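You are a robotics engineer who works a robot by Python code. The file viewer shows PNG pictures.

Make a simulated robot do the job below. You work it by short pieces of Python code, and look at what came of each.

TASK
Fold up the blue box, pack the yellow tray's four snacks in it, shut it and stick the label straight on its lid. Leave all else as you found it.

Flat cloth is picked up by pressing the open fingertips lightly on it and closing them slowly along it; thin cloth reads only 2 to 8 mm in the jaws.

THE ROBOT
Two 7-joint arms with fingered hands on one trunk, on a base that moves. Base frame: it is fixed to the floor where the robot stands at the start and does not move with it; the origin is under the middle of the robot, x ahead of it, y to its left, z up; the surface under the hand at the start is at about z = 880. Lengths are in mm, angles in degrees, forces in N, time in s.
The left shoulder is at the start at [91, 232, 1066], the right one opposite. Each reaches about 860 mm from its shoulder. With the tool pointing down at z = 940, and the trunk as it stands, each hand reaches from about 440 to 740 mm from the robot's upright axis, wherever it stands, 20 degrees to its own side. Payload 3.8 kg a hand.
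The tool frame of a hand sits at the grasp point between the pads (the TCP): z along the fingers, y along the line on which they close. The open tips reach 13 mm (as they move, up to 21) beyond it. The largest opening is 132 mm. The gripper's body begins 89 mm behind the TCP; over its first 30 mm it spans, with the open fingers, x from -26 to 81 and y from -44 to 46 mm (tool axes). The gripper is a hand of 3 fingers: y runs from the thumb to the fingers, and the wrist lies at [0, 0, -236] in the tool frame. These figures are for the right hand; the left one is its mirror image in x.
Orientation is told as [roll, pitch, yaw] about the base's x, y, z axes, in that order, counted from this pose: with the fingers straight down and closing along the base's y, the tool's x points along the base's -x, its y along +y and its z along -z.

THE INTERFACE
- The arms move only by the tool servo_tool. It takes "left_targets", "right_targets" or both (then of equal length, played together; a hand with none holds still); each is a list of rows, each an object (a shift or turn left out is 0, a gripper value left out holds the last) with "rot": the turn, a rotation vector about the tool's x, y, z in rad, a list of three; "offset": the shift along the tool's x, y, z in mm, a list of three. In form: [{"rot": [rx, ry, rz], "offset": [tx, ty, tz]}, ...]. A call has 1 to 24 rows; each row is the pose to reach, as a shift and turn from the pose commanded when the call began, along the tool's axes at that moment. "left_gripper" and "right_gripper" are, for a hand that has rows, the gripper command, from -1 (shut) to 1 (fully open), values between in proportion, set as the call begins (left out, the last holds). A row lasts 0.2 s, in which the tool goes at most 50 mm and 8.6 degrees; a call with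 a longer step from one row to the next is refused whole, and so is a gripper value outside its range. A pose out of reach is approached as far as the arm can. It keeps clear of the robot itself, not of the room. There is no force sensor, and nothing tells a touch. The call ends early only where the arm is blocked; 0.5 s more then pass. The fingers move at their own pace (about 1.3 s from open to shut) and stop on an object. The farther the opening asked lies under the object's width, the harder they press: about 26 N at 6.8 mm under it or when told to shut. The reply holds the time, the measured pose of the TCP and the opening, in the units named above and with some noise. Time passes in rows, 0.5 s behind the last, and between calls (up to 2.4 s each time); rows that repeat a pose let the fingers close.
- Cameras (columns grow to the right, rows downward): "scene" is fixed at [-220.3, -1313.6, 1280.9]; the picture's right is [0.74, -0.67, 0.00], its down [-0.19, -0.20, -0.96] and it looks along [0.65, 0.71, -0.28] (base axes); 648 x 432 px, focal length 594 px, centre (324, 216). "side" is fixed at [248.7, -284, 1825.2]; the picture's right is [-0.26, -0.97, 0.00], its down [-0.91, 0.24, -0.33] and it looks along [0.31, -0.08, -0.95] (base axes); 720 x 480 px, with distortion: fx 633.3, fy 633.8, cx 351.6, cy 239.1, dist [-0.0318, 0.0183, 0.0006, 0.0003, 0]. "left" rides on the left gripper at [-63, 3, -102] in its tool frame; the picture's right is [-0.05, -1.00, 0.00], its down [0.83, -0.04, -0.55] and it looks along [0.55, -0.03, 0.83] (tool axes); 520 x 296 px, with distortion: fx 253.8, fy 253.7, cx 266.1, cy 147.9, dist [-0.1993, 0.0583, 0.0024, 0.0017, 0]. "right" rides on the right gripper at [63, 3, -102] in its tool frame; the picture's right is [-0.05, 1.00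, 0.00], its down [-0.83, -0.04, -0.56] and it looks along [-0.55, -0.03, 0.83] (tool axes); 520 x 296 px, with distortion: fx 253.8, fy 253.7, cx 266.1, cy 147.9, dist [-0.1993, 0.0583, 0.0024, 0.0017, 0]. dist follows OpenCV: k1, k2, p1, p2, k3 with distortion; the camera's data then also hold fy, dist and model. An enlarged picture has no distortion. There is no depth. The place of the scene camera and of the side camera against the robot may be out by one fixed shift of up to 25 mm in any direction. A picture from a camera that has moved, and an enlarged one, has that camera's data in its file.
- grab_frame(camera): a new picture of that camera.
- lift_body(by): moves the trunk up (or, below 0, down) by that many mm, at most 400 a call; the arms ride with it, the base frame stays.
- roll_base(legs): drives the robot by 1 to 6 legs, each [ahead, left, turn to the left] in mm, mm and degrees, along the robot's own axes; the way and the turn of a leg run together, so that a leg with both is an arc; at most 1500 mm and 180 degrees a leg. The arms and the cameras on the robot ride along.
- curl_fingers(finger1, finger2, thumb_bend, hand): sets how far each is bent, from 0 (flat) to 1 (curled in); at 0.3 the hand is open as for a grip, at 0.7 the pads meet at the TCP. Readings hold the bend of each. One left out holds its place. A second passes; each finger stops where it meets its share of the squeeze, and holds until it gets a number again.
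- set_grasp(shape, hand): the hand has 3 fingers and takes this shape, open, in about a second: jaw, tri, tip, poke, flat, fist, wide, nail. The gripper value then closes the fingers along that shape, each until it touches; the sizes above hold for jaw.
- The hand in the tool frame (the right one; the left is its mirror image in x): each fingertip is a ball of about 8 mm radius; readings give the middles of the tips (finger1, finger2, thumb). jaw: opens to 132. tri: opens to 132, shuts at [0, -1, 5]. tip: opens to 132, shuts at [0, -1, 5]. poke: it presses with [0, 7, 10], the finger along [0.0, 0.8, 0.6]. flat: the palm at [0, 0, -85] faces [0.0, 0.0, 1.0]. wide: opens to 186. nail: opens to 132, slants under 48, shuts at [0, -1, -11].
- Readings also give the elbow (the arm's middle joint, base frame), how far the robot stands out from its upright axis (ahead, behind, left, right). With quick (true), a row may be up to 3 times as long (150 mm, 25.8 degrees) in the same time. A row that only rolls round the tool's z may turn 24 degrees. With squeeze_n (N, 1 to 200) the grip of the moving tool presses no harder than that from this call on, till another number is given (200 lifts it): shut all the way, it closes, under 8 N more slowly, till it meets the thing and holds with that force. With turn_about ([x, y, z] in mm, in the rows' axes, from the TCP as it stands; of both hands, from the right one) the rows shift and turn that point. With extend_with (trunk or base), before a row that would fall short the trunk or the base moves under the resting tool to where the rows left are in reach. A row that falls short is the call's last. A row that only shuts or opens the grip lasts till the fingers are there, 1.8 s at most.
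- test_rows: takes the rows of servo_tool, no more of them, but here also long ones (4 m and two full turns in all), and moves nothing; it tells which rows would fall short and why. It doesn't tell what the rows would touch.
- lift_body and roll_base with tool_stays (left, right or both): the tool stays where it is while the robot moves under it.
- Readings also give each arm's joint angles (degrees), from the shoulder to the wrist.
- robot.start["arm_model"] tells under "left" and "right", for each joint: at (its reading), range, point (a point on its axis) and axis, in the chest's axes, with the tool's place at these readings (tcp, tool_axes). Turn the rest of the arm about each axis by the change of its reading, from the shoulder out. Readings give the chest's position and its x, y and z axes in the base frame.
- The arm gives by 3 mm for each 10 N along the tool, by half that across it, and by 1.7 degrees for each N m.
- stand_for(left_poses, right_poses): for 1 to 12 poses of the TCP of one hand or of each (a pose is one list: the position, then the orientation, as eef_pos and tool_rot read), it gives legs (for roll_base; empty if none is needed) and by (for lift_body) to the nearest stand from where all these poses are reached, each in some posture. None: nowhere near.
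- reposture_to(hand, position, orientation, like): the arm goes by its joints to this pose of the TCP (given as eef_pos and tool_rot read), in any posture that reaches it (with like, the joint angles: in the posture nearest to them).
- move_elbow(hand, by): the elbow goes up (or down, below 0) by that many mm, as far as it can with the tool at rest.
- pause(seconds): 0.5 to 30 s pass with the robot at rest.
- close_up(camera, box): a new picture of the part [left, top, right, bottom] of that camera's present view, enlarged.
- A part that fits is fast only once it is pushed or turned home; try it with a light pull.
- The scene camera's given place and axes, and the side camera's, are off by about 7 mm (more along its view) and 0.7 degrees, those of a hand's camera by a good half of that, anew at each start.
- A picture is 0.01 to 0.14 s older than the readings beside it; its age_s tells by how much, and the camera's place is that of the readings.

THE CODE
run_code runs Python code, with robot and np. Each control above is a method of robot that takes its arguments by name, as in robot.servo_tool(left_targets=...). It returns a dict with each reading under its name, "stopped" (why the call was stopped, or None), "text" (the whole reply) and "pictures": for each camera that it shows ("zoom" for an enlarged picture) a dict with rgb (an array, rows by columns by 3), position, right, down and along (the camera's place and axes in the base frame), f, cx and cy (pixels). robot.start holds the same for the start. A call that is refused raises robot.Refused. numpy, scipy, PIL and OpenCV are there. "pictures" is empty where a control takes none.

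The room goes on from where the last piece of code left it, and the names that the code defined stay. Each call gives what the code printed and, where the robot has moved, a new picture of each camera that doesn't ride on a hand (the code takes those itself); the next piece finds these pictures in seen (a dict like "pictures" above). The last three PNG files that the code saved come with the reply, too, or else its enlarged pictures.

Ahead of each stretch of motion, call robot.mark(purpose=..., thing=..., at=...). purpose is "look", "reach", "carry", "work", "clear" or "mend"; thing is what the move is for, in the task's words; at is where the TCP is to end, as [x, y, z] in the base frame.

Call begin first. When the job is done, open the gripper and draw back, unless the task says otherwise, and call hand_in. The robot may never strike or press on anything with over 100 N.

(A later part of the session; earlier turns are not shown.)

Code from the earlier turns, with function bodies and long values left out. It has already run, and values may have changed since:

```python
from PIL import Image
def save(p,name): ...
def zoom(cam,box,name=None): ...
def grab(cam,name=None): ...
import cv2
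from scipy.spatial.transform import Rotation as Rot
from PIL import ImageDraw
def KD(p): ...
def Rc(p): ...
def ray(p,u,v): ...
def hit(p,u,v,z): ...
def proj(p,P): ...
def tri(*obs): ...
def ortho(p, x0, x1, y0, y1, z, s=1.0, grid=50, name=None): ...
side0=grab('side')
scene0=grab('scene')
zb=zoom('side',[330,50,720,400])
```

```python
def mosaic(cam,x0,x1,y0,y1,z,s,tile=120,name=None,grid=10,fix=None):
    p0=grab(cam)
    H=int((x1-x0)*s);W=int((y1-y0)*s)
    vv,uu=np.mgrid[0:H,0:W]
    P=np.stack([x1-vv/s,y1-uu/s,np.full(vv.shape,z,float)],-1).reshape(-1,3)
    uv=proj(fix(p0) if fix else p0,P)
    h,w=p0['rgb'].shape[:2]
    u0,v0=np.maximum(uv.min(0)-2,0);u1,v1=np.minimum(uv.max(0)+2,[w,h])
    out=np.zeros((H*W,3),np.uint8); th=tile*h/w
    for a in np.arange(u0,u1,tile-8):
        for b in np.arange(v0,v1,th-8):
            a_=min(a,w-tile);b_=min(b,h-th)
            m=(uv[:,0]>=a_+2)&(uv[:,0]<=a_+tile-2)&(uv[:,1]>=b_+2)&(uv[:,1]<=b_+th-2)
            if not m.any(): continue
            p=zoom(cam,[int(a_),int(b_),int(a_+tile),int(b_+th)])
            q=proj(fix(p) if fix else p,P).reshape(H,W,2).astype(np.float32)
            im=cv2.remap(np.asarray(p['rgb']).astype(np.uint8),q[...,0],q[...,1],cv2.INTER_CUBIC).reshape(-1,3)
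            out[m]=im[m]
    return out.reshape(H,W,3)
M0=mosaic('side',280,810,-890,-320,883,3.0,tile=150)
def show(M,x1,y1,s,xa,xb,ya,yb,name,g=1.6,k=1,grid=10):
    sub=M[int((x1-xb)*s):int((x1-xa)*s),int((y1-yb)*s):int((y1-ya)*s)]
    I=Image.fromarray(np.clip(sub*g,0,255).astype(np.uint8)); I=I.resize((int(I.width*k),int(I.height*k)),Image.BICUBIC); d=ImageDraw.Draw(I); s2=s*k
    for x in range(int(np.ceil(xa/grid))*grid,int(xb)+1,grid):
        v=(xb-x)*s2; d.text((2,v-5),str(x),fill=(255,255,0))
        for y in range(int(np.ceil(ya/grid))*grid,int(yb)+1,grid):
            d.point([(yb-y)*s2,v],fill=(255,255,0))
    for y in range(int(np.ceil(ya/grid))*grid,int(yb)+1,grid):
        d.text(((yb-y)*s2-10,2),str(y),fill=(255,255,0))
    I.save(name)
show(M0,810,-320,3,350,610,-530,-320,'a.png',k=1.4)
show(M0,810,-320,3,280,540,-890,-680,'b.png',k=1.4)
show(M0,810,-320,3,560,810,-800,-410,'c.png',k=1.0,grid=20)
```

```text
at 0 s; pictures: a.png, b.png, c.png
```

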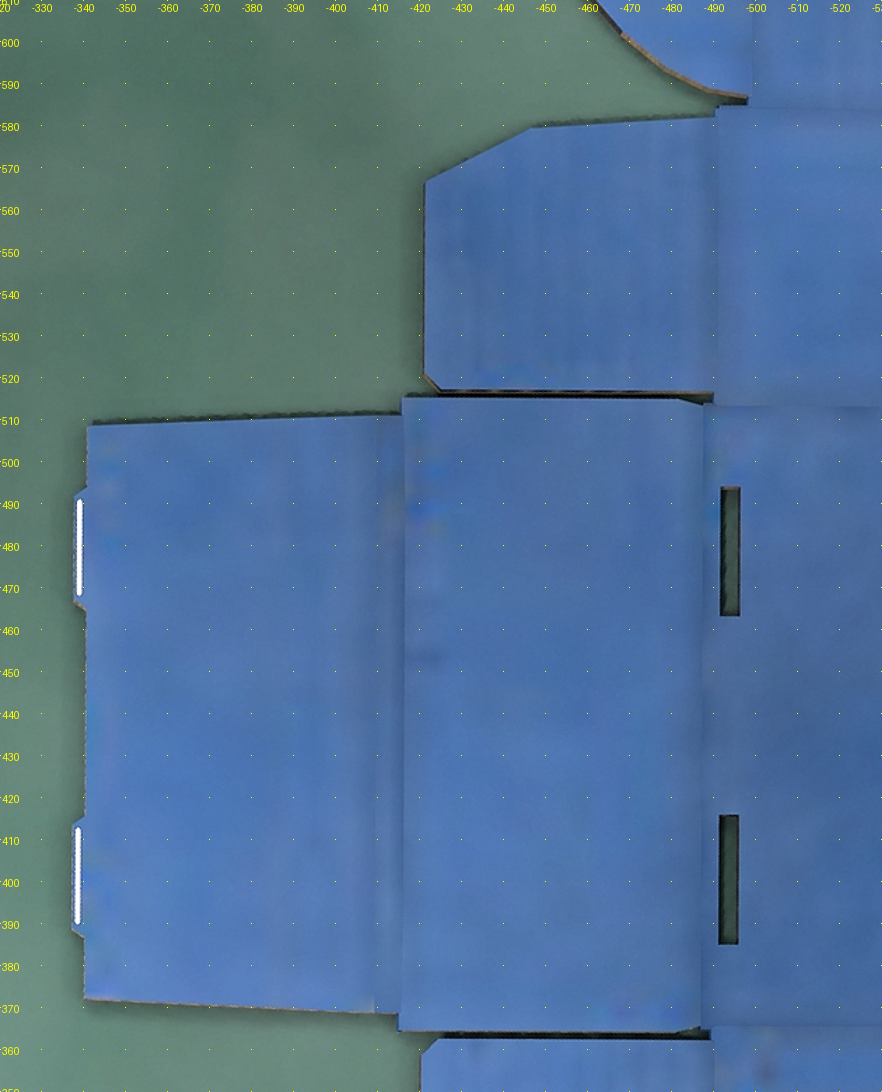

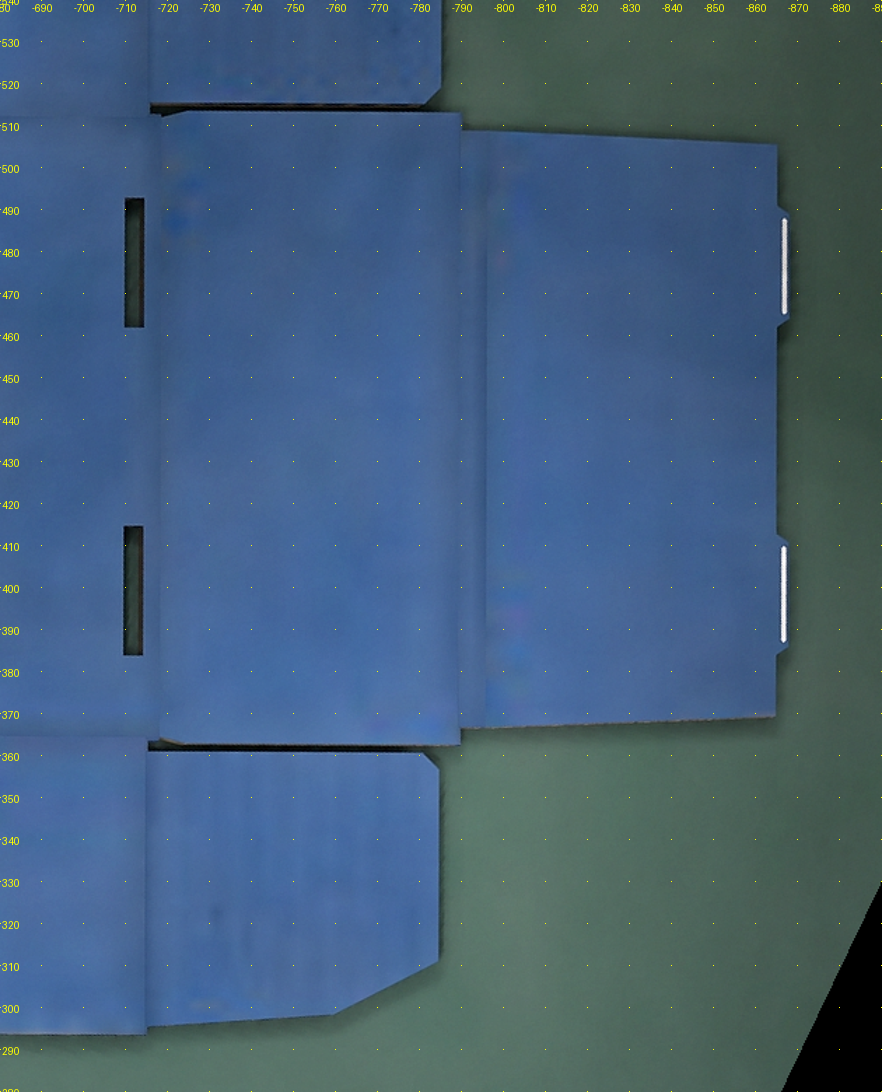

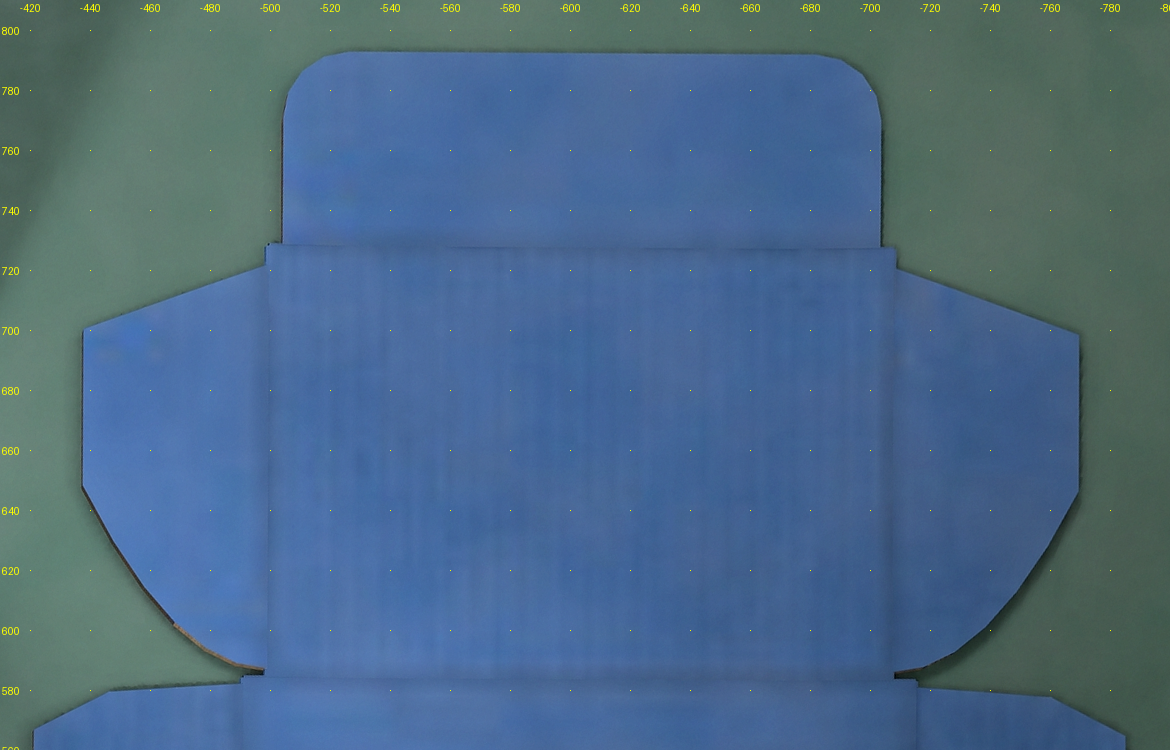

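```python
AM=robot.start['arm_model']
R0=np.array([[-1,0,0],[0,1,0],[0,0,-1.]])
def rpy2R(rpy): return Rot.from_euler('xyz',rpy,degrees=True).as_matrix()@R0
def R2rpy(R): return Rot.from_matrix(R@R0.T).as_euler('xyz',degrees=True)
def rv(axis,deg):
    a=np.array(axis,float); return Rot.from_rotvec(a/np.linalg.norm(a)*np.radians(deg)).as_matrix()
def fk(h,q,cp,cR):
    m=AM[h];R=np.eye(3);t=np.zeros(3);pts=[];axs=[]
    for i in range(7):
        p=R@np.array(m['point'][i])+t; a=R@np.array(m['axis'][i]); a/=np.linalg.norm(a)
        pts.append(p);axs.append(a)
        Ri=Rot.from_rotvec(a*np.radians(q[i]-m['at'][i])).as_matrix()
        R=Ri@R; t=Ri@(t-p)+p
    P=R@np.array(m['tcp'])+t; Rt=R@np.array(m['tool_axes']).T
    return cR@P+cp, cR@Rt, np.array(pts)@cR.T+cp, np.array(axs)@cR.T
def chest(r): return np.array(r['chest position'],float),np.array(r['chest axes'],float).T
cp0,cR0=chest(robot.start)
for h in('left','right'):
    P,R,pts,ax=fk(h,robot.start[h+'_joint angles'],cp0,cR0); print(P,R2rpy(R)); print(pts.round())
def ik(h,P,R,q0,cp,cR,iters=80,mid=0.02):
    rg=np.array(AM[h]['range']);q=np.array(q0,float);c=rg.mean(1);w=(rg[:,1]-rg[:,0])/2
    for it in range(iters):
        p,Rt,pts,ax=fk(h,q,cp,cR)
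        e=np.r_[P-p,200*Rot.from_matrix(R@Rt.T).as_rotvec()]
        J=np.array([np.r_[np.cross(ax[i],p-pts[i]),200*ax[i]] for i in range(7)]).T*np.pi/180
        Jp=J.T@np.linalg.inv(J@J.T+0.05*np.eye(6))
        dq=Jp@e
        if it<iters-15: dq+=(np.eye(7)-Jp@J)@(-mid*w*((q-c)/w)**5*10)
        dq*=min(1,15/max(1e-9,np.abs(dq).max()))
        q=np.clip(q+dq,rg[:,0]+1,rg[:,1]-1)
    p,Rt,pts,ax=fk(h,q,cp,cR)
    return q,np.linalg.norm(P-p),np.degrees(np.linalg.norm(Rot.from_matrix(R@Rt.T).as_rotvec())),pts[3]
# box model, in the box frame (origin: middle of floor, mid thickness)
def mir(pl): return [(x,-y) for x,y in pl]
ear=[(3,0),(3,65.5),(7,69.5),(53,69.5),(65.5,44),(69,0)]  # (along wall height, out)
PAN={}
PAN['floor']=(None,None,None,[(-74,-115.5),(-74,115.5),(74,115.5),(74,-115.5)])
PAN['F']=('floor',(-74,0),(0,1,0),[(-74,113),(-144.5,113),(-144.5,-113),(-74,-113)])
PAN['B']=('floor',(74,0),(0,-1,0),[(74,113),(145,113),(145,-113),(74,-113)])
PAN['lid']=('B',(145,0),(0,-1,0),[(145,105),(289,105),(289,-105),(145,-105)])
PAN['tuck']=('lid',(289,0),(0,-1,0),[(289,100),(331,100),(346,94),(353.5,78),(353.5,-78),(346,-94),(331,-100),(289,-100)])
for s,n in((1,'L'),(-1,'R')):
    f=(lambda pl:pl) if s>0 else mir
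    PAN['eF'+n]=('F',(0,113*s),(s,0,0),f([(-74-a,113+b) for a,b in ear]))
    PAN['eB'+n]=('B',(0,113*s),(s,0,0),f([(74+a,113+b) for a,b in ear]))
    PAN['o'+n]=('floor',(0,115.5*s),(s,0,0),f([(-75.3,115.5),(-75.3,187),(75.3,187),(75.3,115.5)]))
    PAN['s'+n]=('o'+n,(0,187*s),(s,0,0),f([(-71.3,187),(-71.3,193.5),(71.3,193.5),(71.3,187)]))
    PAN['i'+n]=('s'+n,(0,193.5*s),(s,0,0),f([(-71.3,193.5),(-68.2,262.3),(-53.5,262.3),(-52,265.3),(-26,265.3),(-24.5,262.3),(24.5,262.3),(26,265.3),(52,265.3),(53.5,262.3),(68.2,262.3),(71.3,193.5)]))
    PAN['d'+n]=('lid',(0,105*s),(s,0,0),f([(147,105),(148.5,114),(153.5,125),(162,135),(174,145),(189,155),(208,166),(261,166),(282.5,105)]))
BOX={'c':np.array([439.1,-602.7,881.5]),'yaw':-0.35}
def panT(n,A,box=None):
    box=box or BOX
    par,pt,ax,pl=PAN[n]
    if par is None: return box.get('R',np.eye(3))@rv([0,0,1],box['yaw']),np.array(box['c'],float)
    R,t=panT(par,A,box); Ri=rv(ax,A.get(n,0)); p=np.array([pt[0],pt[1],0.])
    return R@Ri, t+R@(p-Ri@p)
def panP(n,xy,A,off=0,box=None):
    R,t=panT(n,A,box); xy=np.atleast_2d(np.array(xy,float))
    return (np.c_[xy,np.full(len(xy),off)]@R.T+t).squeeze()
def overlay(p,A,name=None,box=None,off=1.5,g=1.5,k=1,names=None,pts=None):
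    I=Image.fromarray(np.clip(np.asarray(p['rgb'])*g,0,255).astype(np.uint8))
    if k!=1: I=I.resize((int(I.width*k),int(I.height*k)),Image.BICUBIC)
    d=ImageDraw.Draw(I)
    for n in (PAN if names is None else names):
        P=panP(n,PAN[n][3]+PAN[n][3][:1],A,off,box)
        Q=np.vstack([np.linspace(P[i],P[i+1],8) for i in range(len(P)-1)])
        if ((Q-p['position'])@p['along']).min()<5: continue
        uv=(proj(p,Q)+0.5)*k-0.5; d.line([tuple(x) for x in uv],fill=(255,220,0),width=1)
    if pts is not None:
        for u,v in (proj(p,pts)+0.5)*k-0.5: d.ellipse([u-3,v-3,u+3,v+3],outline=(255,0,0))
    if name: I.save(name)
    return I
def tips(r,h):
    return np.array(r[h+'_fingertips'])@rpy2R(r[h+'_tool_rot']).T+np.array(r[h+'_eef_pos'])
T0=np.vstack([tips(robot.start,'left'),tips(robot.start,'right')])
overlay(zb,{},'a.png')
overlay(zoom('scene',[105,95,235,185]),{},'b.png',names=[],pts=T0,k=1.5)
overlay(zoom('side',[140,280,440,480]),{},'c.png',names=[],pts=T0,k=1.5)
```

```text
[ 368.95184804  -49.90433746 1061.72483634] [-0.0416159  -0.06238114  0.12423719]
[[  64.  173. 1039.]
 [  91.  231. 1066.]
 [ 172.  243. 1116.]
 [ 363.  244. 1240.]
 [ 382.  150. 1270.]
 [ 369.  -50. 1298.]
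 [ 369.  -50. 1243.]]
[ 275.77579704 -426.01638825 1083.40619226] [-0.04396555  0.04378791  0.04021896]
[[ 6.400e+01 -1.750e+02  1.039e+03]
 [ 9.100e+01 -2.380e+02  1.046e+03]
 [ 5.600e+01 -3.140e+02  1.095e+03]
 [ 1.000e+00 -4.930e+02  1.224e+03]
 [ 9.000e+01 -4.860e+02  1.269e+03]
 [ 2.760e+02 -4.260e+02  1.320e+03]
 [ 2.760e+02 -4.260e+02  1.265e+03]]
at 0 s; pictures: a.png, b.png, c.png
```

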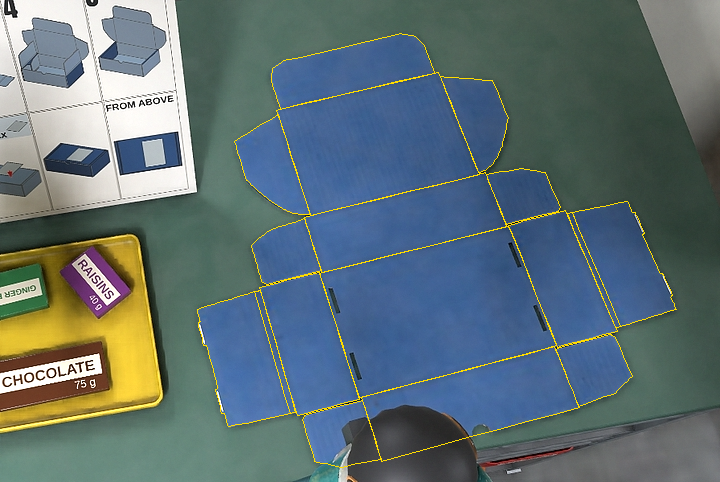

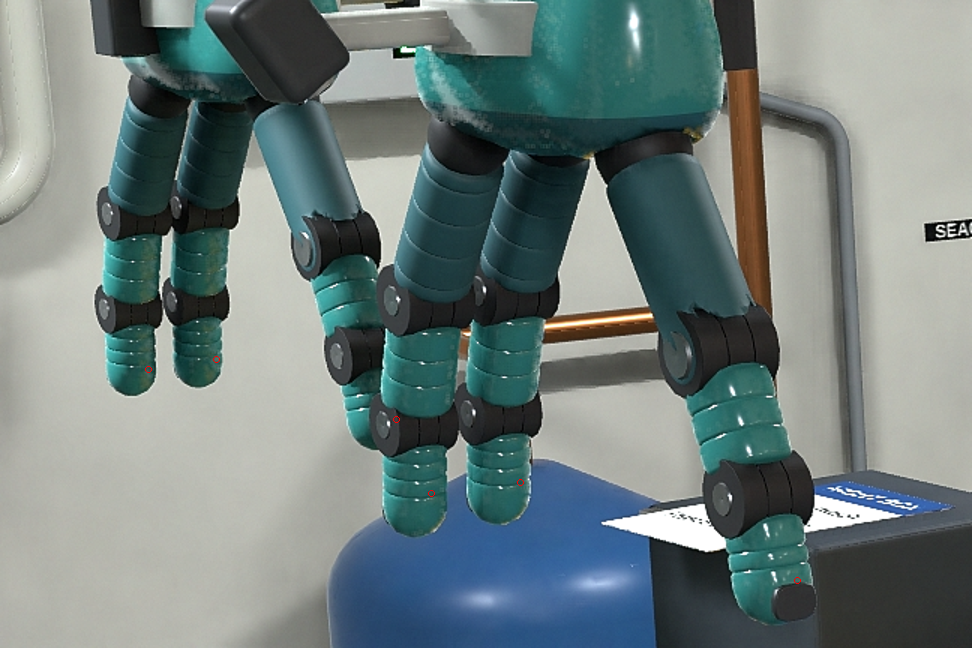

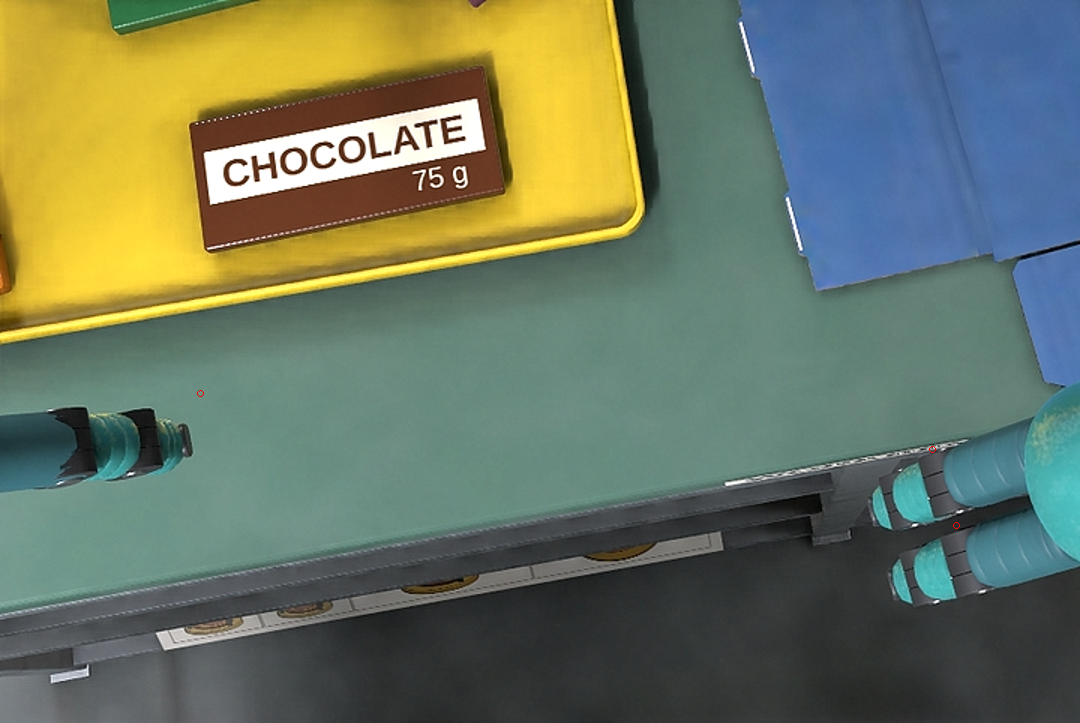

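```python
from scipy.optimize import least_squares
from scipy.ndimage import map_coordinates, gaussian_filter
CAL={c:np.zeros(6) for c in('side','scene','left','right')}
def grab(cam,name=None):
    r=robot.grab_frame(camera=cam); p=dict(r['pictures'][cam]); p['cam']=cam; p['r']=r
    if name: save(p,name)
    return p
def zoom(cam,box,name=None):
    r=robot.close_up(camera=cam,box=[int(b) for b in box]); p=dict(r['pictures']['zoom']); p['cam']=cam; p['r']=r
    if name: save(p,name)
    return p
def fix(p,cal=None):
    c=(cal or CAL)[p['cam']]; R=Rc(p).T; U,_,Vt=np.linalg.svd(R); R=U@Vt; q=dict(p)
    q['position']=np.array(p['position'])+R@c[:3]; R2=R@Rot.from_rotvec(np.radians(c[3:])).as_matrix()
    q['right'],q['down'],q['along']=R2.T; return q
def blue(p):
    a=np.asarray(p['rgb']).astype(float); a=gaussian_filter(a,(0.7,0.7,0))
    return (a[...,2]-a[...,1])
def outline_flat():
    segs=[]
    for s,n in((1,'L'),(-1,'R')):
        def add(nm,idx):
            pl=PAN[nm][3]
            for i in idx: segs.append((nm,pl[i],pl[(i+1)%len(pl)]))
        add('eF'+n,[2,3,4]);add('eB'+n,[2,3,4]);add('i'+n,[0,1,5,9,10]);add('d'+n,[5,6,7])
    segs+= [('tuck',(289,100),(331,100)),('tuck',(289,-100),(331,-100)),('tuck',(353.5,78),(353.5,-78)),('F',(-144.5,113),(-144.5,18)),('F',(-144.5,-113),(-144.5,-18))]
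    return segs
def edges(p,segs,A,box,win=8,step=6,off=1.5,thr=8):
    q=fix(p);B=blue(p);out=[];h,w=B.shape
    for nm,a,b in segs:
        a=np.array(a,float);b=np.array(b,float);L=np.linalg.norm(b-a);cen=np.mean(PAN[nm][3],0)
        t=(b-a)/L;n=np.array([t[1],-t[0]]); n*=np.sign(n@((a+b)/2-cen))
        for s in np.arange(3,L-2,step):
            x=a+t*s;P=panP(nm,[x,x+t,x+n],A,off,box)
            if (P[0]-q['position'])@q['along']<20: continue
            u=proj(q,P);tt=u[1]-u[0];tt/=np.linalg.norm(tt);nn=np.array([tt[1],-tt[0]]);nn*=np.sign(nn@(u[2]-u[0]))
            if not(win+4<u[0][0]<w-win-4 and win+4<u[0][1]<h-win-4): continue
            ks=np.arange(-win-3,win+3.01,0.25);pr=map_coordinates(B,[u[0][1]+ks*nn[1],u[0][0]+ks*nn[0]],order=1)
            hi=pr[:8].mean();lo=pr[-8:].mean()
            if hi<15 or hi-lo<max(thr,0.6*hi) or lo>8: continue
            mid=(hi+lo)/2;i=np.where((pr[:-1]>=mid)&(pr[1:]<mid))[0]
            if len(i)!=1: continue
            i=i[0];k=ks[i]+0.25*(pr[i]-mid)/(pr[i]-pr[i+1])
            out.append((nm,x,u[0]+k*nn,nn))
    return out
PICS=[zoom('side',[330,50,720,400]),zoom('scene',[210,200,520,370]),zoom('right',[0,50,340,296])]
pf=zoom('scene',[105,95,235,185]);ps=zoom('side',[140,280,440,480])
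TIPOBS=[(pf,T0[i],(np.array(uv)+0.5)/1.5-0.5) for i,uv in((0,(197,363)),(1,(131,371)),(3,(415,505)),(4,(498,494)),(5,(772,588)))]
TIPOBS+=[(ps,T0[i],(np.array(uv)+0.5)/1.5-0.5) for i,uv in((2,(163,443)),(4,(895,503)),(3,(916,578)))]
# first guess from hand-picked corners (read off the top-down views)
PTOBS=[]
for p,lst in ((PICS[0],[((-68.2,262.3),(372,-340.3)),((-68.2,-262.3),(369.3,-864.8)),((68.2,-262.3),(505.5,-865)),((261,166),(700,-437.5)),((261,-166),(698.5,-769.5))]),
              (PICS[1],[((-68.2,262.3),(389,-342)),((-68.2,-262.3),(388,-868)),((68.2,-262.3),(526.5,-866)),((261,166),(721,-435)),((261,-166),(723,-768))]),
              (PICS[2],[((-68.2,262.3),(386,-351)),((-68.2,-262.3),(381,-866)),((68.2,-262.3),(515,-868)),((68.2,262.3),(523,-351)),((261,166),(716,-449))])):
    z=883 if p is PICS[0] else 880
    for xy,w in lst: PTOBS.append((p,np.array(xy),proj(p,[w[0],w[1],z])[0]))
cams=['side','scene','left','right']
def unpack(x):
    cal={c:x[6*i:6*i+6] for i,c in enumerate(cams)}; box={'c':x[24:27],'yaw':x[27]}; return cal,box,x[28],x[29:32]
def resid(x,ED,usept):
    cal,box,sc,sh=unpack(x);r=[]
    for c in('side','scene'):
        R=Rc(side0 if c=='side' else scene0).T
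        r+=list((R@cal[c][:3]-sh)/5)+list(cal[c][3:]/0.5)
    for c in('left','right'): r+=list(cal[c][:3]/2.5)+list(cal[c][3:]/0.3)
    r+=list(sh/13)+[(box['c'][2]-881.5)/5]
    for p,P,uv in TIPOBS:
        q=fix(p,cal);d=(P-q['position'])@q['along']; r+=list((proj(q,P)[0]-uv)*d/p['f']/0.7)
    Rb=rv([0,0,1],box['yaw'])
    if usept:
        for p,xy,uv in PTOBS: r+=list((proj(fix(p,cal),Rb@np.r_[xy*sc,1.5]+box['c'])[0]-uv)/1.0)
    for p,E in ED:
        if not len(E): continue
        X=np.array([e[1] for e in E]);U=np.array([e[2] for e in E]);N=np.array([e[3] for e in E])
        uv=proj(fix(p,cal),np.c_[X*sc,np.full(len(X),1.5)]@Rb.T+box['c'])
        r+=list(((uv-U)*N).sum(1)/1.5)
    return np.array(r)
x=np.r_[np.zeros(24),450,-612,881.5,-0.35,1,0,0,0]
x=least_squares(resid,x,args=([],True)).x
for it in range(2):
    cal,box,sc,sh=unpack(x);CAL.update(cal)
    ED=[(p,edges(p,outline_flat(),{},box,win=6 if it==0 else 4)) for p in PICS]
    s=least_squares(resid,x,args=(ED,False),loss='soft_l1');x=s.x
    cal,box,sc,sh=unpack(x);print([len(e) for p,e in ED],{k:v.round(2) for k,v in cal.items()},box,sc,sh,np.std(s.fun))
CAL.update(cal);BOX=box;XB=x
print(np.sqrt(np.diag(np.linalg.inv(s.jac.T@s.jac)))[24:29])
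print(s.fun[28:44].round(1))
overlay(fix(PICS[1]),{},'a.png',k=1.5);overlay(fix(PICS[2]),{},'b.png',k=2)
```

```text
[227, 237, 194] {'side': array([ 12.58, -13.48,   3.68,   0.16,  -0.04,   0.02]), 'scene': array([  5.5 ,  -1.5 , -10.01,  -0.11,   0.09,   0.33]), 'left': array([0., 0., 0., 0., 0., 0.]), 'right': array([-2.55,  3.72, -4.58,  0.2 , -0.46, -0.37])} {'c': array([ 452.69550579, -618.21521922,  882.65132202]), 'yaw': np.float64(-0.3340984303721885)} 1.0003372538006883 [  3.16541233 -12.18689374   2.35245855] 0.3224626964337327
[229, 240, 199] {'side': array([ 12.55, -13.53,   3.73,   0.16,  -0.03,   0.03]), 'scene': array([ 5.52, -1.43, -9.85, -0.11,  0.09,  0.33]), 'left': array([ 0., -0.,  0.,  0.,  0.,  0.]), 'right': array([-2.72,  3.95, -4.67,  0.23, -0.43, -0.36])} {'c': array([ 452.63912121, -618.19814866,  882.7175912 ]), 'yaw': np.float64(-0.3444616955942326)} 1.0001640435712924 [  3.234342   -12.1298811    2.29007986] 0.29132673788269653
[0.91696956 1.62053787 1.11338898 0.11645494 0.00386299]
[ 1.1  2.2  0.1  3.  -1.4 -1.1  0.2 -1.6  0.1 -0.6 -0.7  0.6  0.1 -0.7
  1.3  0.4]
at 0 s; pictures: a.png, b.png
```

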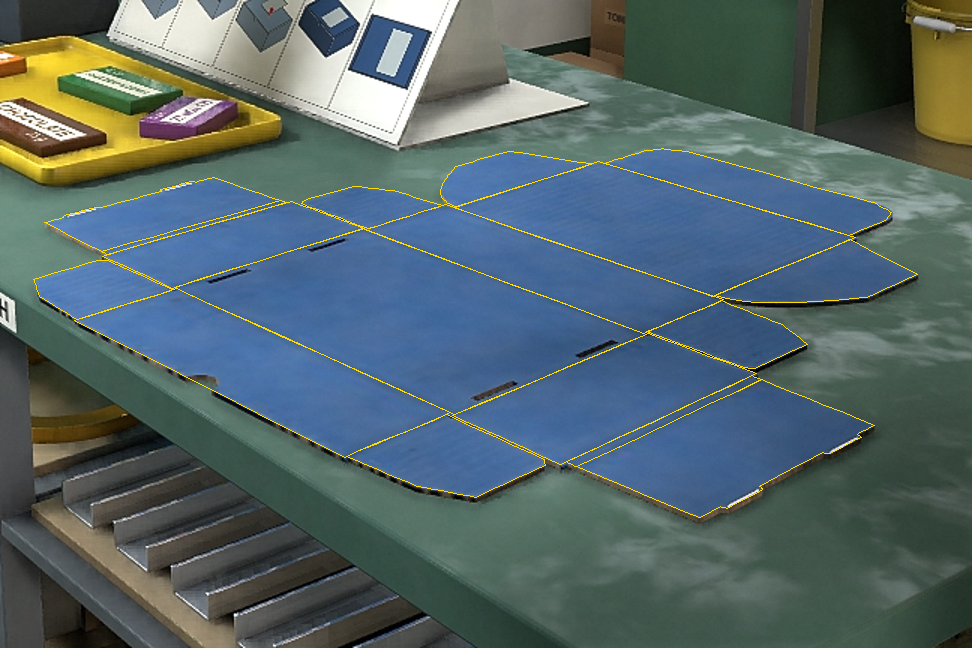

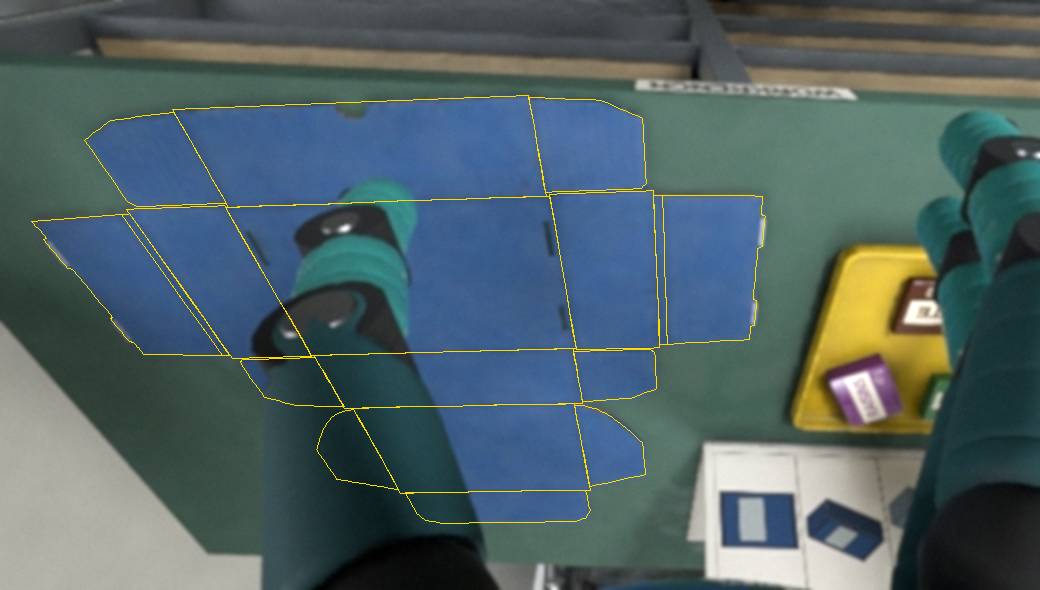

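```python
p=grab('right');Image.fromarray(np.clip(p['rgb']*1.6,0,255).astype(np.uint8)).resize((1040,592),Image.BICUBIC).save('a.png')
p=grab('scene');Image.fromarray(np.clip(p['rgb']*1.6,0,255).astype(np.uint8)).resize((1296,864),Image.BICUBIC).save('b.png')
q=fix(p)
for uv in((101,203),(428,405),(640,272),(205,262)): print(hit(q,*uv,881).round())
p=grab('left');Image.fromarray(np.clip(p['rgb']*1.3,0,255).astype(np.uint8)).resize((1040,592),Image.BICUBIC).save('c.png')
```

```text
[369. 213. 881.]
[ 272. -958.  881.]
[ 891. -961.  881.]
[ 334. -368.  881.]
at 0 s; pictures: a.png, b.png, c.png
```

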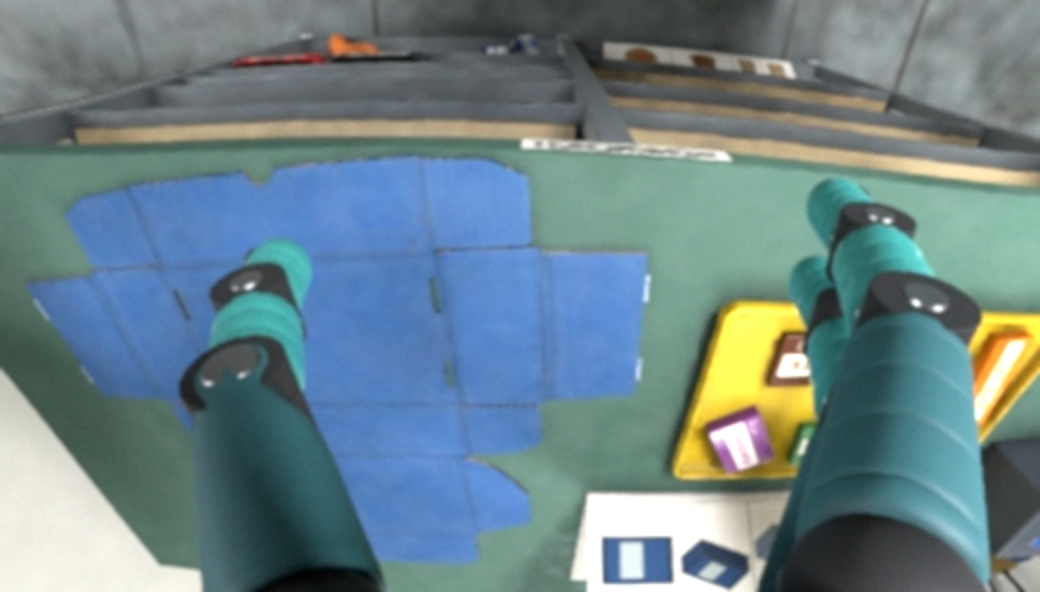

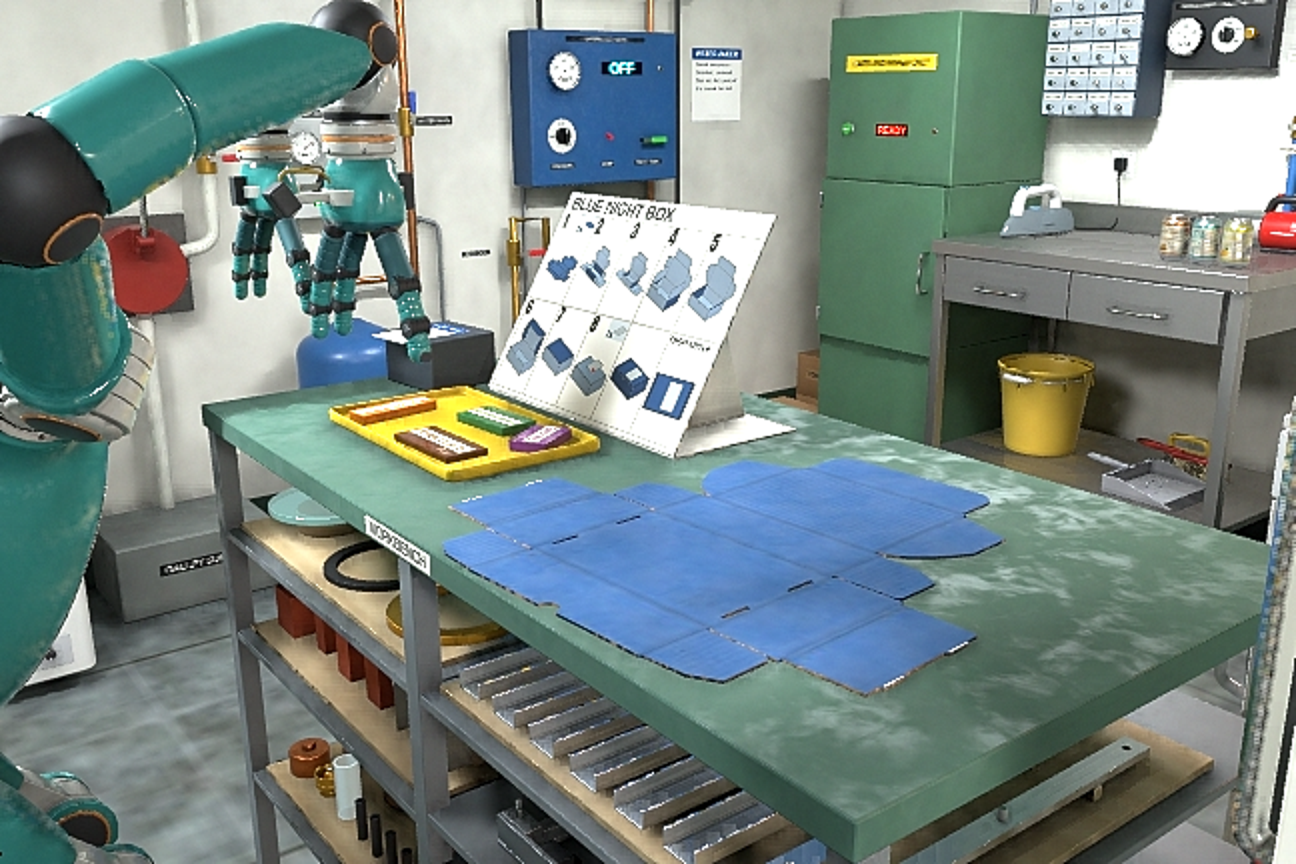

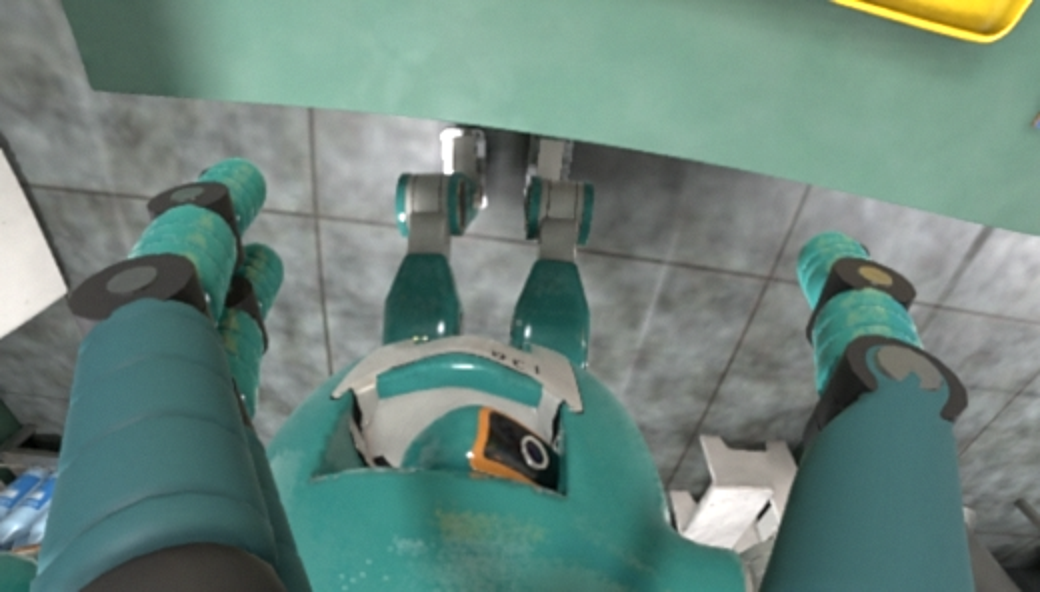

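```python
pl=fix(grab('left'));psn=fix(grab('scene'));pr_=fix(grab('right'));psd=fix(grab('side'))
for uv in((352,220),(396,222),(338,250),(380,260)): print('left',uv,hit(pl,*uv,0).round(),hit(pl,*uv,300).round())
for uv in((622,420),(640,230)): print('scene',uv,hit(psn,*uv,0).round(),hit(psn,*uv,500).round(),hit(psn,*uv,900).round())
for uv in((660,10),(715,120),(715,10)): print('side',uv,hit(psd,*uv,0).round(),hit(psd,*uv,500).round(),hit(psd,*uv,900).round())
zoom('left',[300,180,460,296],'a.png');zoom('side',[560,0,720,200],'b.png');zoom('scene',[520,180,648,432],'c.png')
```

```text
left (352, 220) [-931. -729.    0.] [-580. -553.  300.]
left (396, 222) [ -958. -1088.     0.] [-600. -819.  300.]
left (338, 250) [-1302.  -714.     0.] [-855. -542.  300.]
left (380, 260) [-1472. -1143.     0.] [-981. -860.  300.]
scene (622, 420) [1782. -685.    0.] [1002. -934.  500.] [  378. -1133.   900.]
scene (640, 230) [4170.  151.    0.] [2461. -423.  500.] [1094. -882.  900.]
side (660, 10) [ 1417. -1733.    -0.] [ 1100. -1341.   500.] [  846. -1027.   900.]
side (715, 120) [  964. -1726.     0.] [  771. -1336.   500.] [  617. -1023.   900.]
side (715, 10) [ 1368. -1923.     0.] [ 1064. -1479.   500.] [  821. -1123.   900.]
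at 0 s; pictures: a.png, b.png, c.png
```

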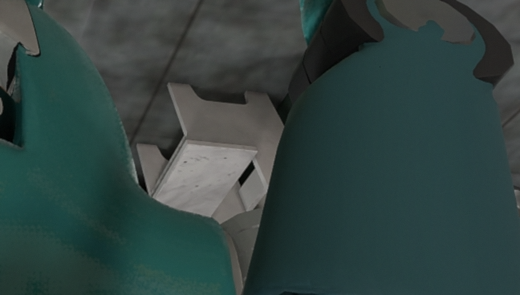

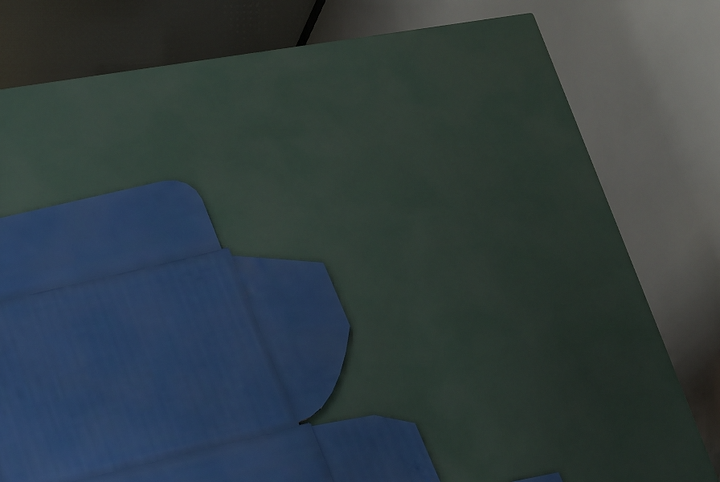

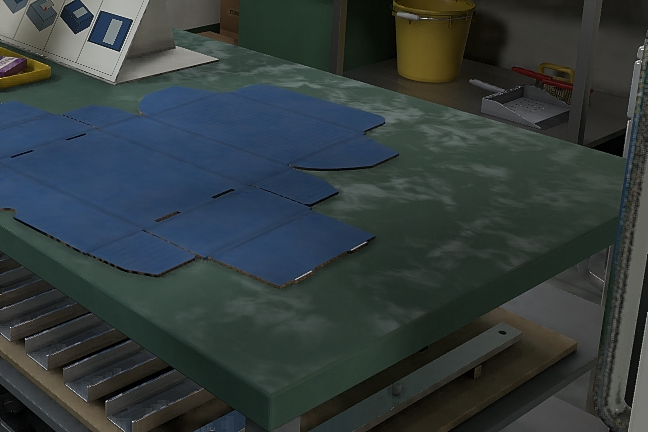

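```python
def br(p,name,g=1.8,k=1):
    I=Image.fromarray(np.clip(np.asarray(p['rgb'])*g,0,255).astype(np.uint8))
    if k!=1: I=I.resize((int(I.width*k),int(I.height*k)),Image.BICUBIC)
    if name: I.save(name)
    return I
def cat(ims,name,vert=False):
    if vert:
        O=Image.new('RGB',(max(i.width for i in ims),sum(i.height for i in ims)));y=0
        for i in ims: O.paste(i,(0,y));y+=i.height
    else:
        O=Image.new('RGB',(sum(i.width for i in ims),max(i.height for i in ims)));x=0
        for i in ims: O.paste(i,(x,0));x+=i.width
    if name: O.save(name)
    return O
cat([br(zoom('scene',[528,185,648,265]),None),br(zoom('scene',[528,352,648,432]),None)],'a.png')
cat([br(zoom('left',[420,140,520,296]),None,k=1.3),br(zoom('right',[0,0,140,130]),None,k=1.3)],'b.png')
br(zoom('right',[0,130,160,296]),'c.png',1.2,1.5)
for uv in((0,185),(0,295),(80,282),(0,0),(0,55)): print(uv,hit(pr_,*uv,0).round(),hit(pr_,*uv,500).round(),hit(pr_,*uv,881).round())
for uv in((519,130),(519,200),(500,225),(485,255)): print(uv,hit(pl,*uv,0).round())
```

```text
(0, 185) [ 1252. -2581.     0.] [  817. -1676.   500.] [ 486. -987.  881.]
(0, 295) [ 3089. -3994.     0.] [ 1883. -2497.   500.] [  965. -1356.   881.]
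(80, 282) [ 2748. -2708.     0.] [ 1686. -1750.   500.] [  876. -1020.   881.]
(0, 0) [  116. -1677.     0.] [  157. -1151.   500.] [ 189. -751.  881.]
(0, 55) [  341. -1866.     0.] [  288. -1261.   500.] [ 248. -800.  881.]
(519, 130) [ -123. -1644.     0.]
(519, 200) [ -724. -2087.     0.]
(500, 225) [-1027. -2126.     0.]
(485, 255) [-1480. -2277.     0.]
at 0 s; pictures: a.png, b.png, c.png
```

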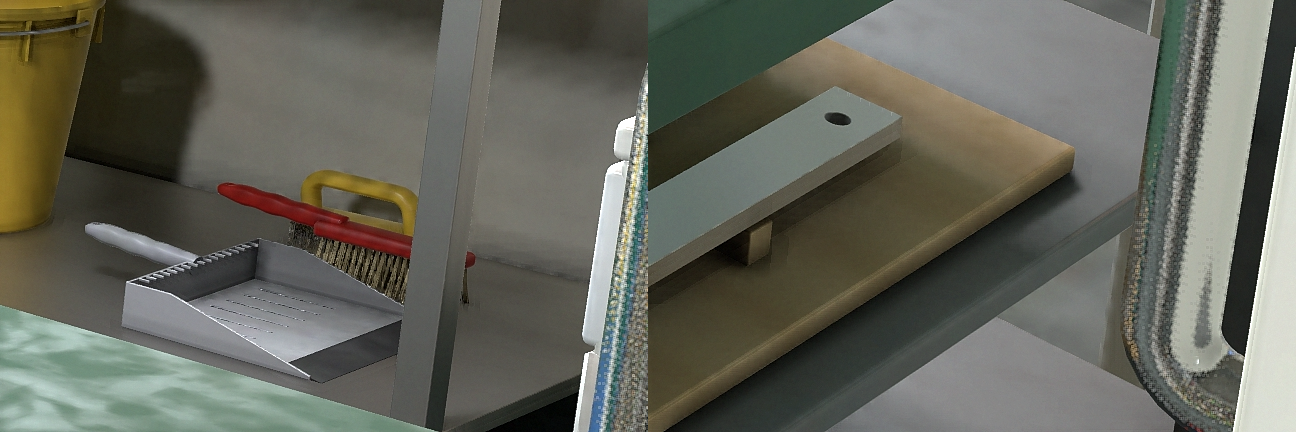

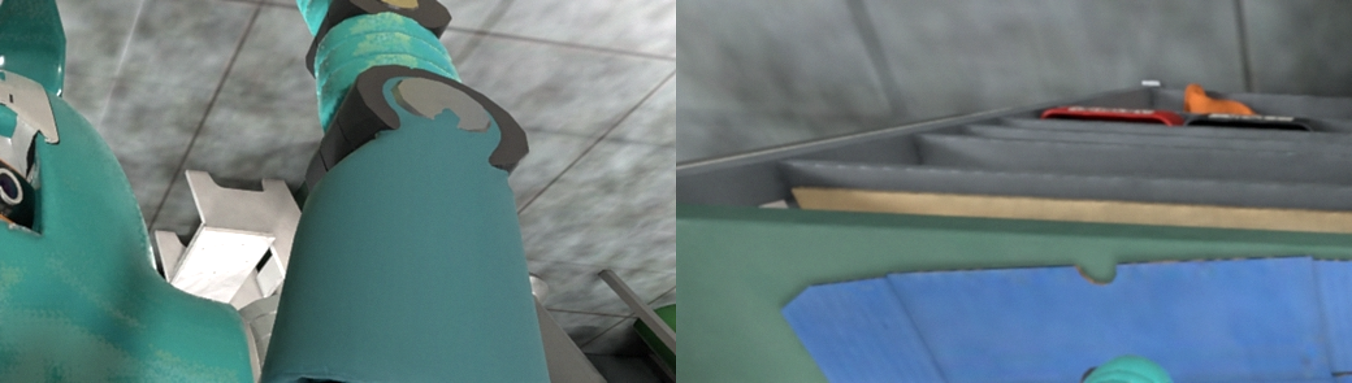

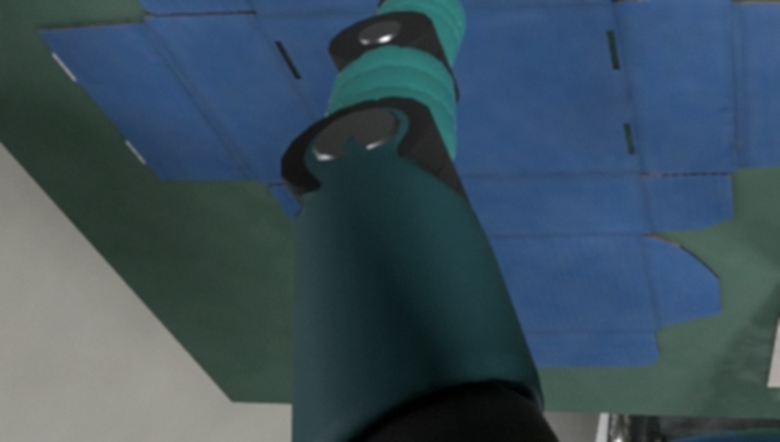

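```python
np.set_printoptions(precision=1,suppress=True,linewidth=160)
def nrm(v): v=np.array(v,float); return v/np.linalg.norm(v)
def frame(z,y):
    z=nrm(z);y=np.array(y,float);y=nrm(y-z*(y@z));return np.stack([np.cross(y,z),y,z],1)
def dirv(az,el): a,e=np.radians([az,el]); return np.array([np.cos(a)*np.cos(e),np.sin(a)*np.cos(e),-np.sin(e)])
def interp(P0,R0_,P1,R1,n):
    w=Rot.from_matrix(R0_.T@R1).as_rotvec()
    return [(P0+(P1-P0)*i/n,R0_@Rot.from_rotvec(w*i/n).as_matrix()) for i in range(1,n+1)]
def follow(h,q,poses,cp,cR,n=6,show=True):
    P,R,_,_=fk(h,q,cp,cR);out=[]
    for lab,P1,R1 in poses:
        for Pi,Ri in interp(P,R,np.array(P1,float),R1,n): q,e,a,el=ik(h,Pi,Ri,q,cp,cR,iters=25)
        P,R=np.array(P1,float),R1
        if show: print(h,lab,q.round(),'err %.1f %.1f'%(e,a),'elbow',el.round())
    return q
C=BOX['c']-[0,0,1.5]
def W(X,Y,Z): return C+rv([0,0,1],BOX['yaw'])@np.array([X,Y,Z],float)
Lp=[('front scoop',W(-150,60,35),frame(dirv(0,40),[0,0,1])),('front up',W(-50,60,80),frame(dirv(0,30),[0,0,1])),
    ('dust scoop',W(185,152,35),frame(dirv(-56,35),[0,0,1])),('back90',W(75,150,150),frame(dirv(-85,5),[-1,0,0])),('behind',W(85,100,55),frame([-0.3,-0.67,-0.67],[0,-1,1])),
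    ('side scoop',W(0,270,35),frame(dirv(-90,40),[0,0,1])),('vert',W(0,110,70),frame([0,0,-1],[0,-1,0]))]
Rp=[('hold',W(30,-20,13),frame([0,0,-1],[0,1,0])),('hold2',W(-30,-20,13),frame(dirv(0,65),[0,1,0])),('side scoop',W(0,-270,35),frame(dirv(90,55),[0,0,1])),('vert',W(0,-110,70),frame([0,0,-1],[0,1,0]))]
for bx,dz in((-40,0),(-40,100)):
    print('base x',bx,'dz',dz);cp=cp0+[bx,-618,dz]
    follow('left',robot.start['left_joint angles'],Lp,cp,cR0);follow('right',robot.start['right_joint angles'],Rp,cp,cR0)
r=robot.stand_for(left_poses=[list(P)+list(R2rpy(R)) for l,P,R in Lp],right_poses=[list(P)+list(R2rpy(R)) for l,P,R in Rp]);print(r['text'])
```

```text
base x -40 dz 0
left front scoop [ 152.   35.  -95.  143. -108.  100.  -24.] err 71.5 14.7 elbow [ 321. -402. 1243.]
left front up [ 147.   47.  -99.  143. -126.  101.  -45.] err 30.8 5.8 elbow [ 326. -329. 1227.]
left dust scoop [  80.   64.  -33.   89.  -85.   55. -171.] err 0.3 32.9 elbow [ 279. -163.  976.]
left back90 [  76.   22.   33.   87.  -87.  109. -171.] err 0.6 142.2 elbow [ 308. -323.  858.]
left behind [  92.   36.  -10.   63.  -87.  114. -171.] err 4.8 61.1 elbow [ 351. -297.  957.]
left side scoop [  62.   45.   24.   92.  -82.  114. -171.] err 30.4 60.3 elbow [ 244. -194.  863.]
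left vert [ 110.   53.  -49.  101.  -84.  113. -171.] err 0.2 25.0 elbow [ 349. -253. 1070.]
right hold [-39. 146.  78.  88. -63.  76. 156.] err 177.3 24.0 elbow [  255. -1033.  1181.]
right hold2 [-40. 146.  87. 119. -96.  77. 171.] err 132.3 3.9 elbow [  256. -1032.  1181.]
right side scoop [-17. 129.  35.  94. -24.  63.  96.] err 0.0 0.0 elbow [  175. -1104.  1191.]
right vert [-30. 146.  74.  93. -58.  81. 149.] err 70.3 11.3 elbow [  243. -1028.  1207.]
base x -40 dz 100
left front scoop [ 148.   14. -118.  143. -126.   96.   -4.] err 53.6 9.6 elbow [ 324. -510. 1288.]
left front up [ 144.   32. -119.  143. -140.   99.  -26.] err 15.6 2.7 elbow [ 349. -408. 1290.]
left dust scoop [ 131.   64. -134.   86. -141.  -22. -116.] err 0.0 0.0 elbow [ 317. -215. 1240.]
left back90 [  85.   77.  -66.   82. -163.  -62. -171.] err 58.9 33.5 elbow [ 250. -127. 1120.]
left behind [ 135.   45. -146.   62. -163.  -73. -106.] err 0.0 0.0 elbow [ 356. -312. 1247.]
left side scoop [ 145.   84. -146.   94. -163.  -56. -122.] err 108.2 14.3 elbow [ 230. -141. 1276.]
left vert [ 169.   25. -146.  107. -163.  -43.  -76.] err 194.5 26.3 elbow [ 269. -451. 1397.]
right hold [-50. 146.  77.  92. -74.  68. 161.] err 202.9 25.8 elbow [  266. -1041.  1246.]
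right hold2 [ -65.  146.  100.  122. -116.   89.  171.] err 196.1 12.8 elbow [  269. -1051.  1203.]
right side scoop [-33. 134.  35.  94. -18.  50.  84.] err 0.0 0.0 elbow [  207. -1092.  1269.]
right vert [-42. 146.  74.  99. -68.  71. 154.] err 81.5 12.2 elbow [  259. -1035.  1270.]
legs: [[0.0, -525.0, 0.0]]
by: -100.0
at 0 s; pictures: scene, side
```

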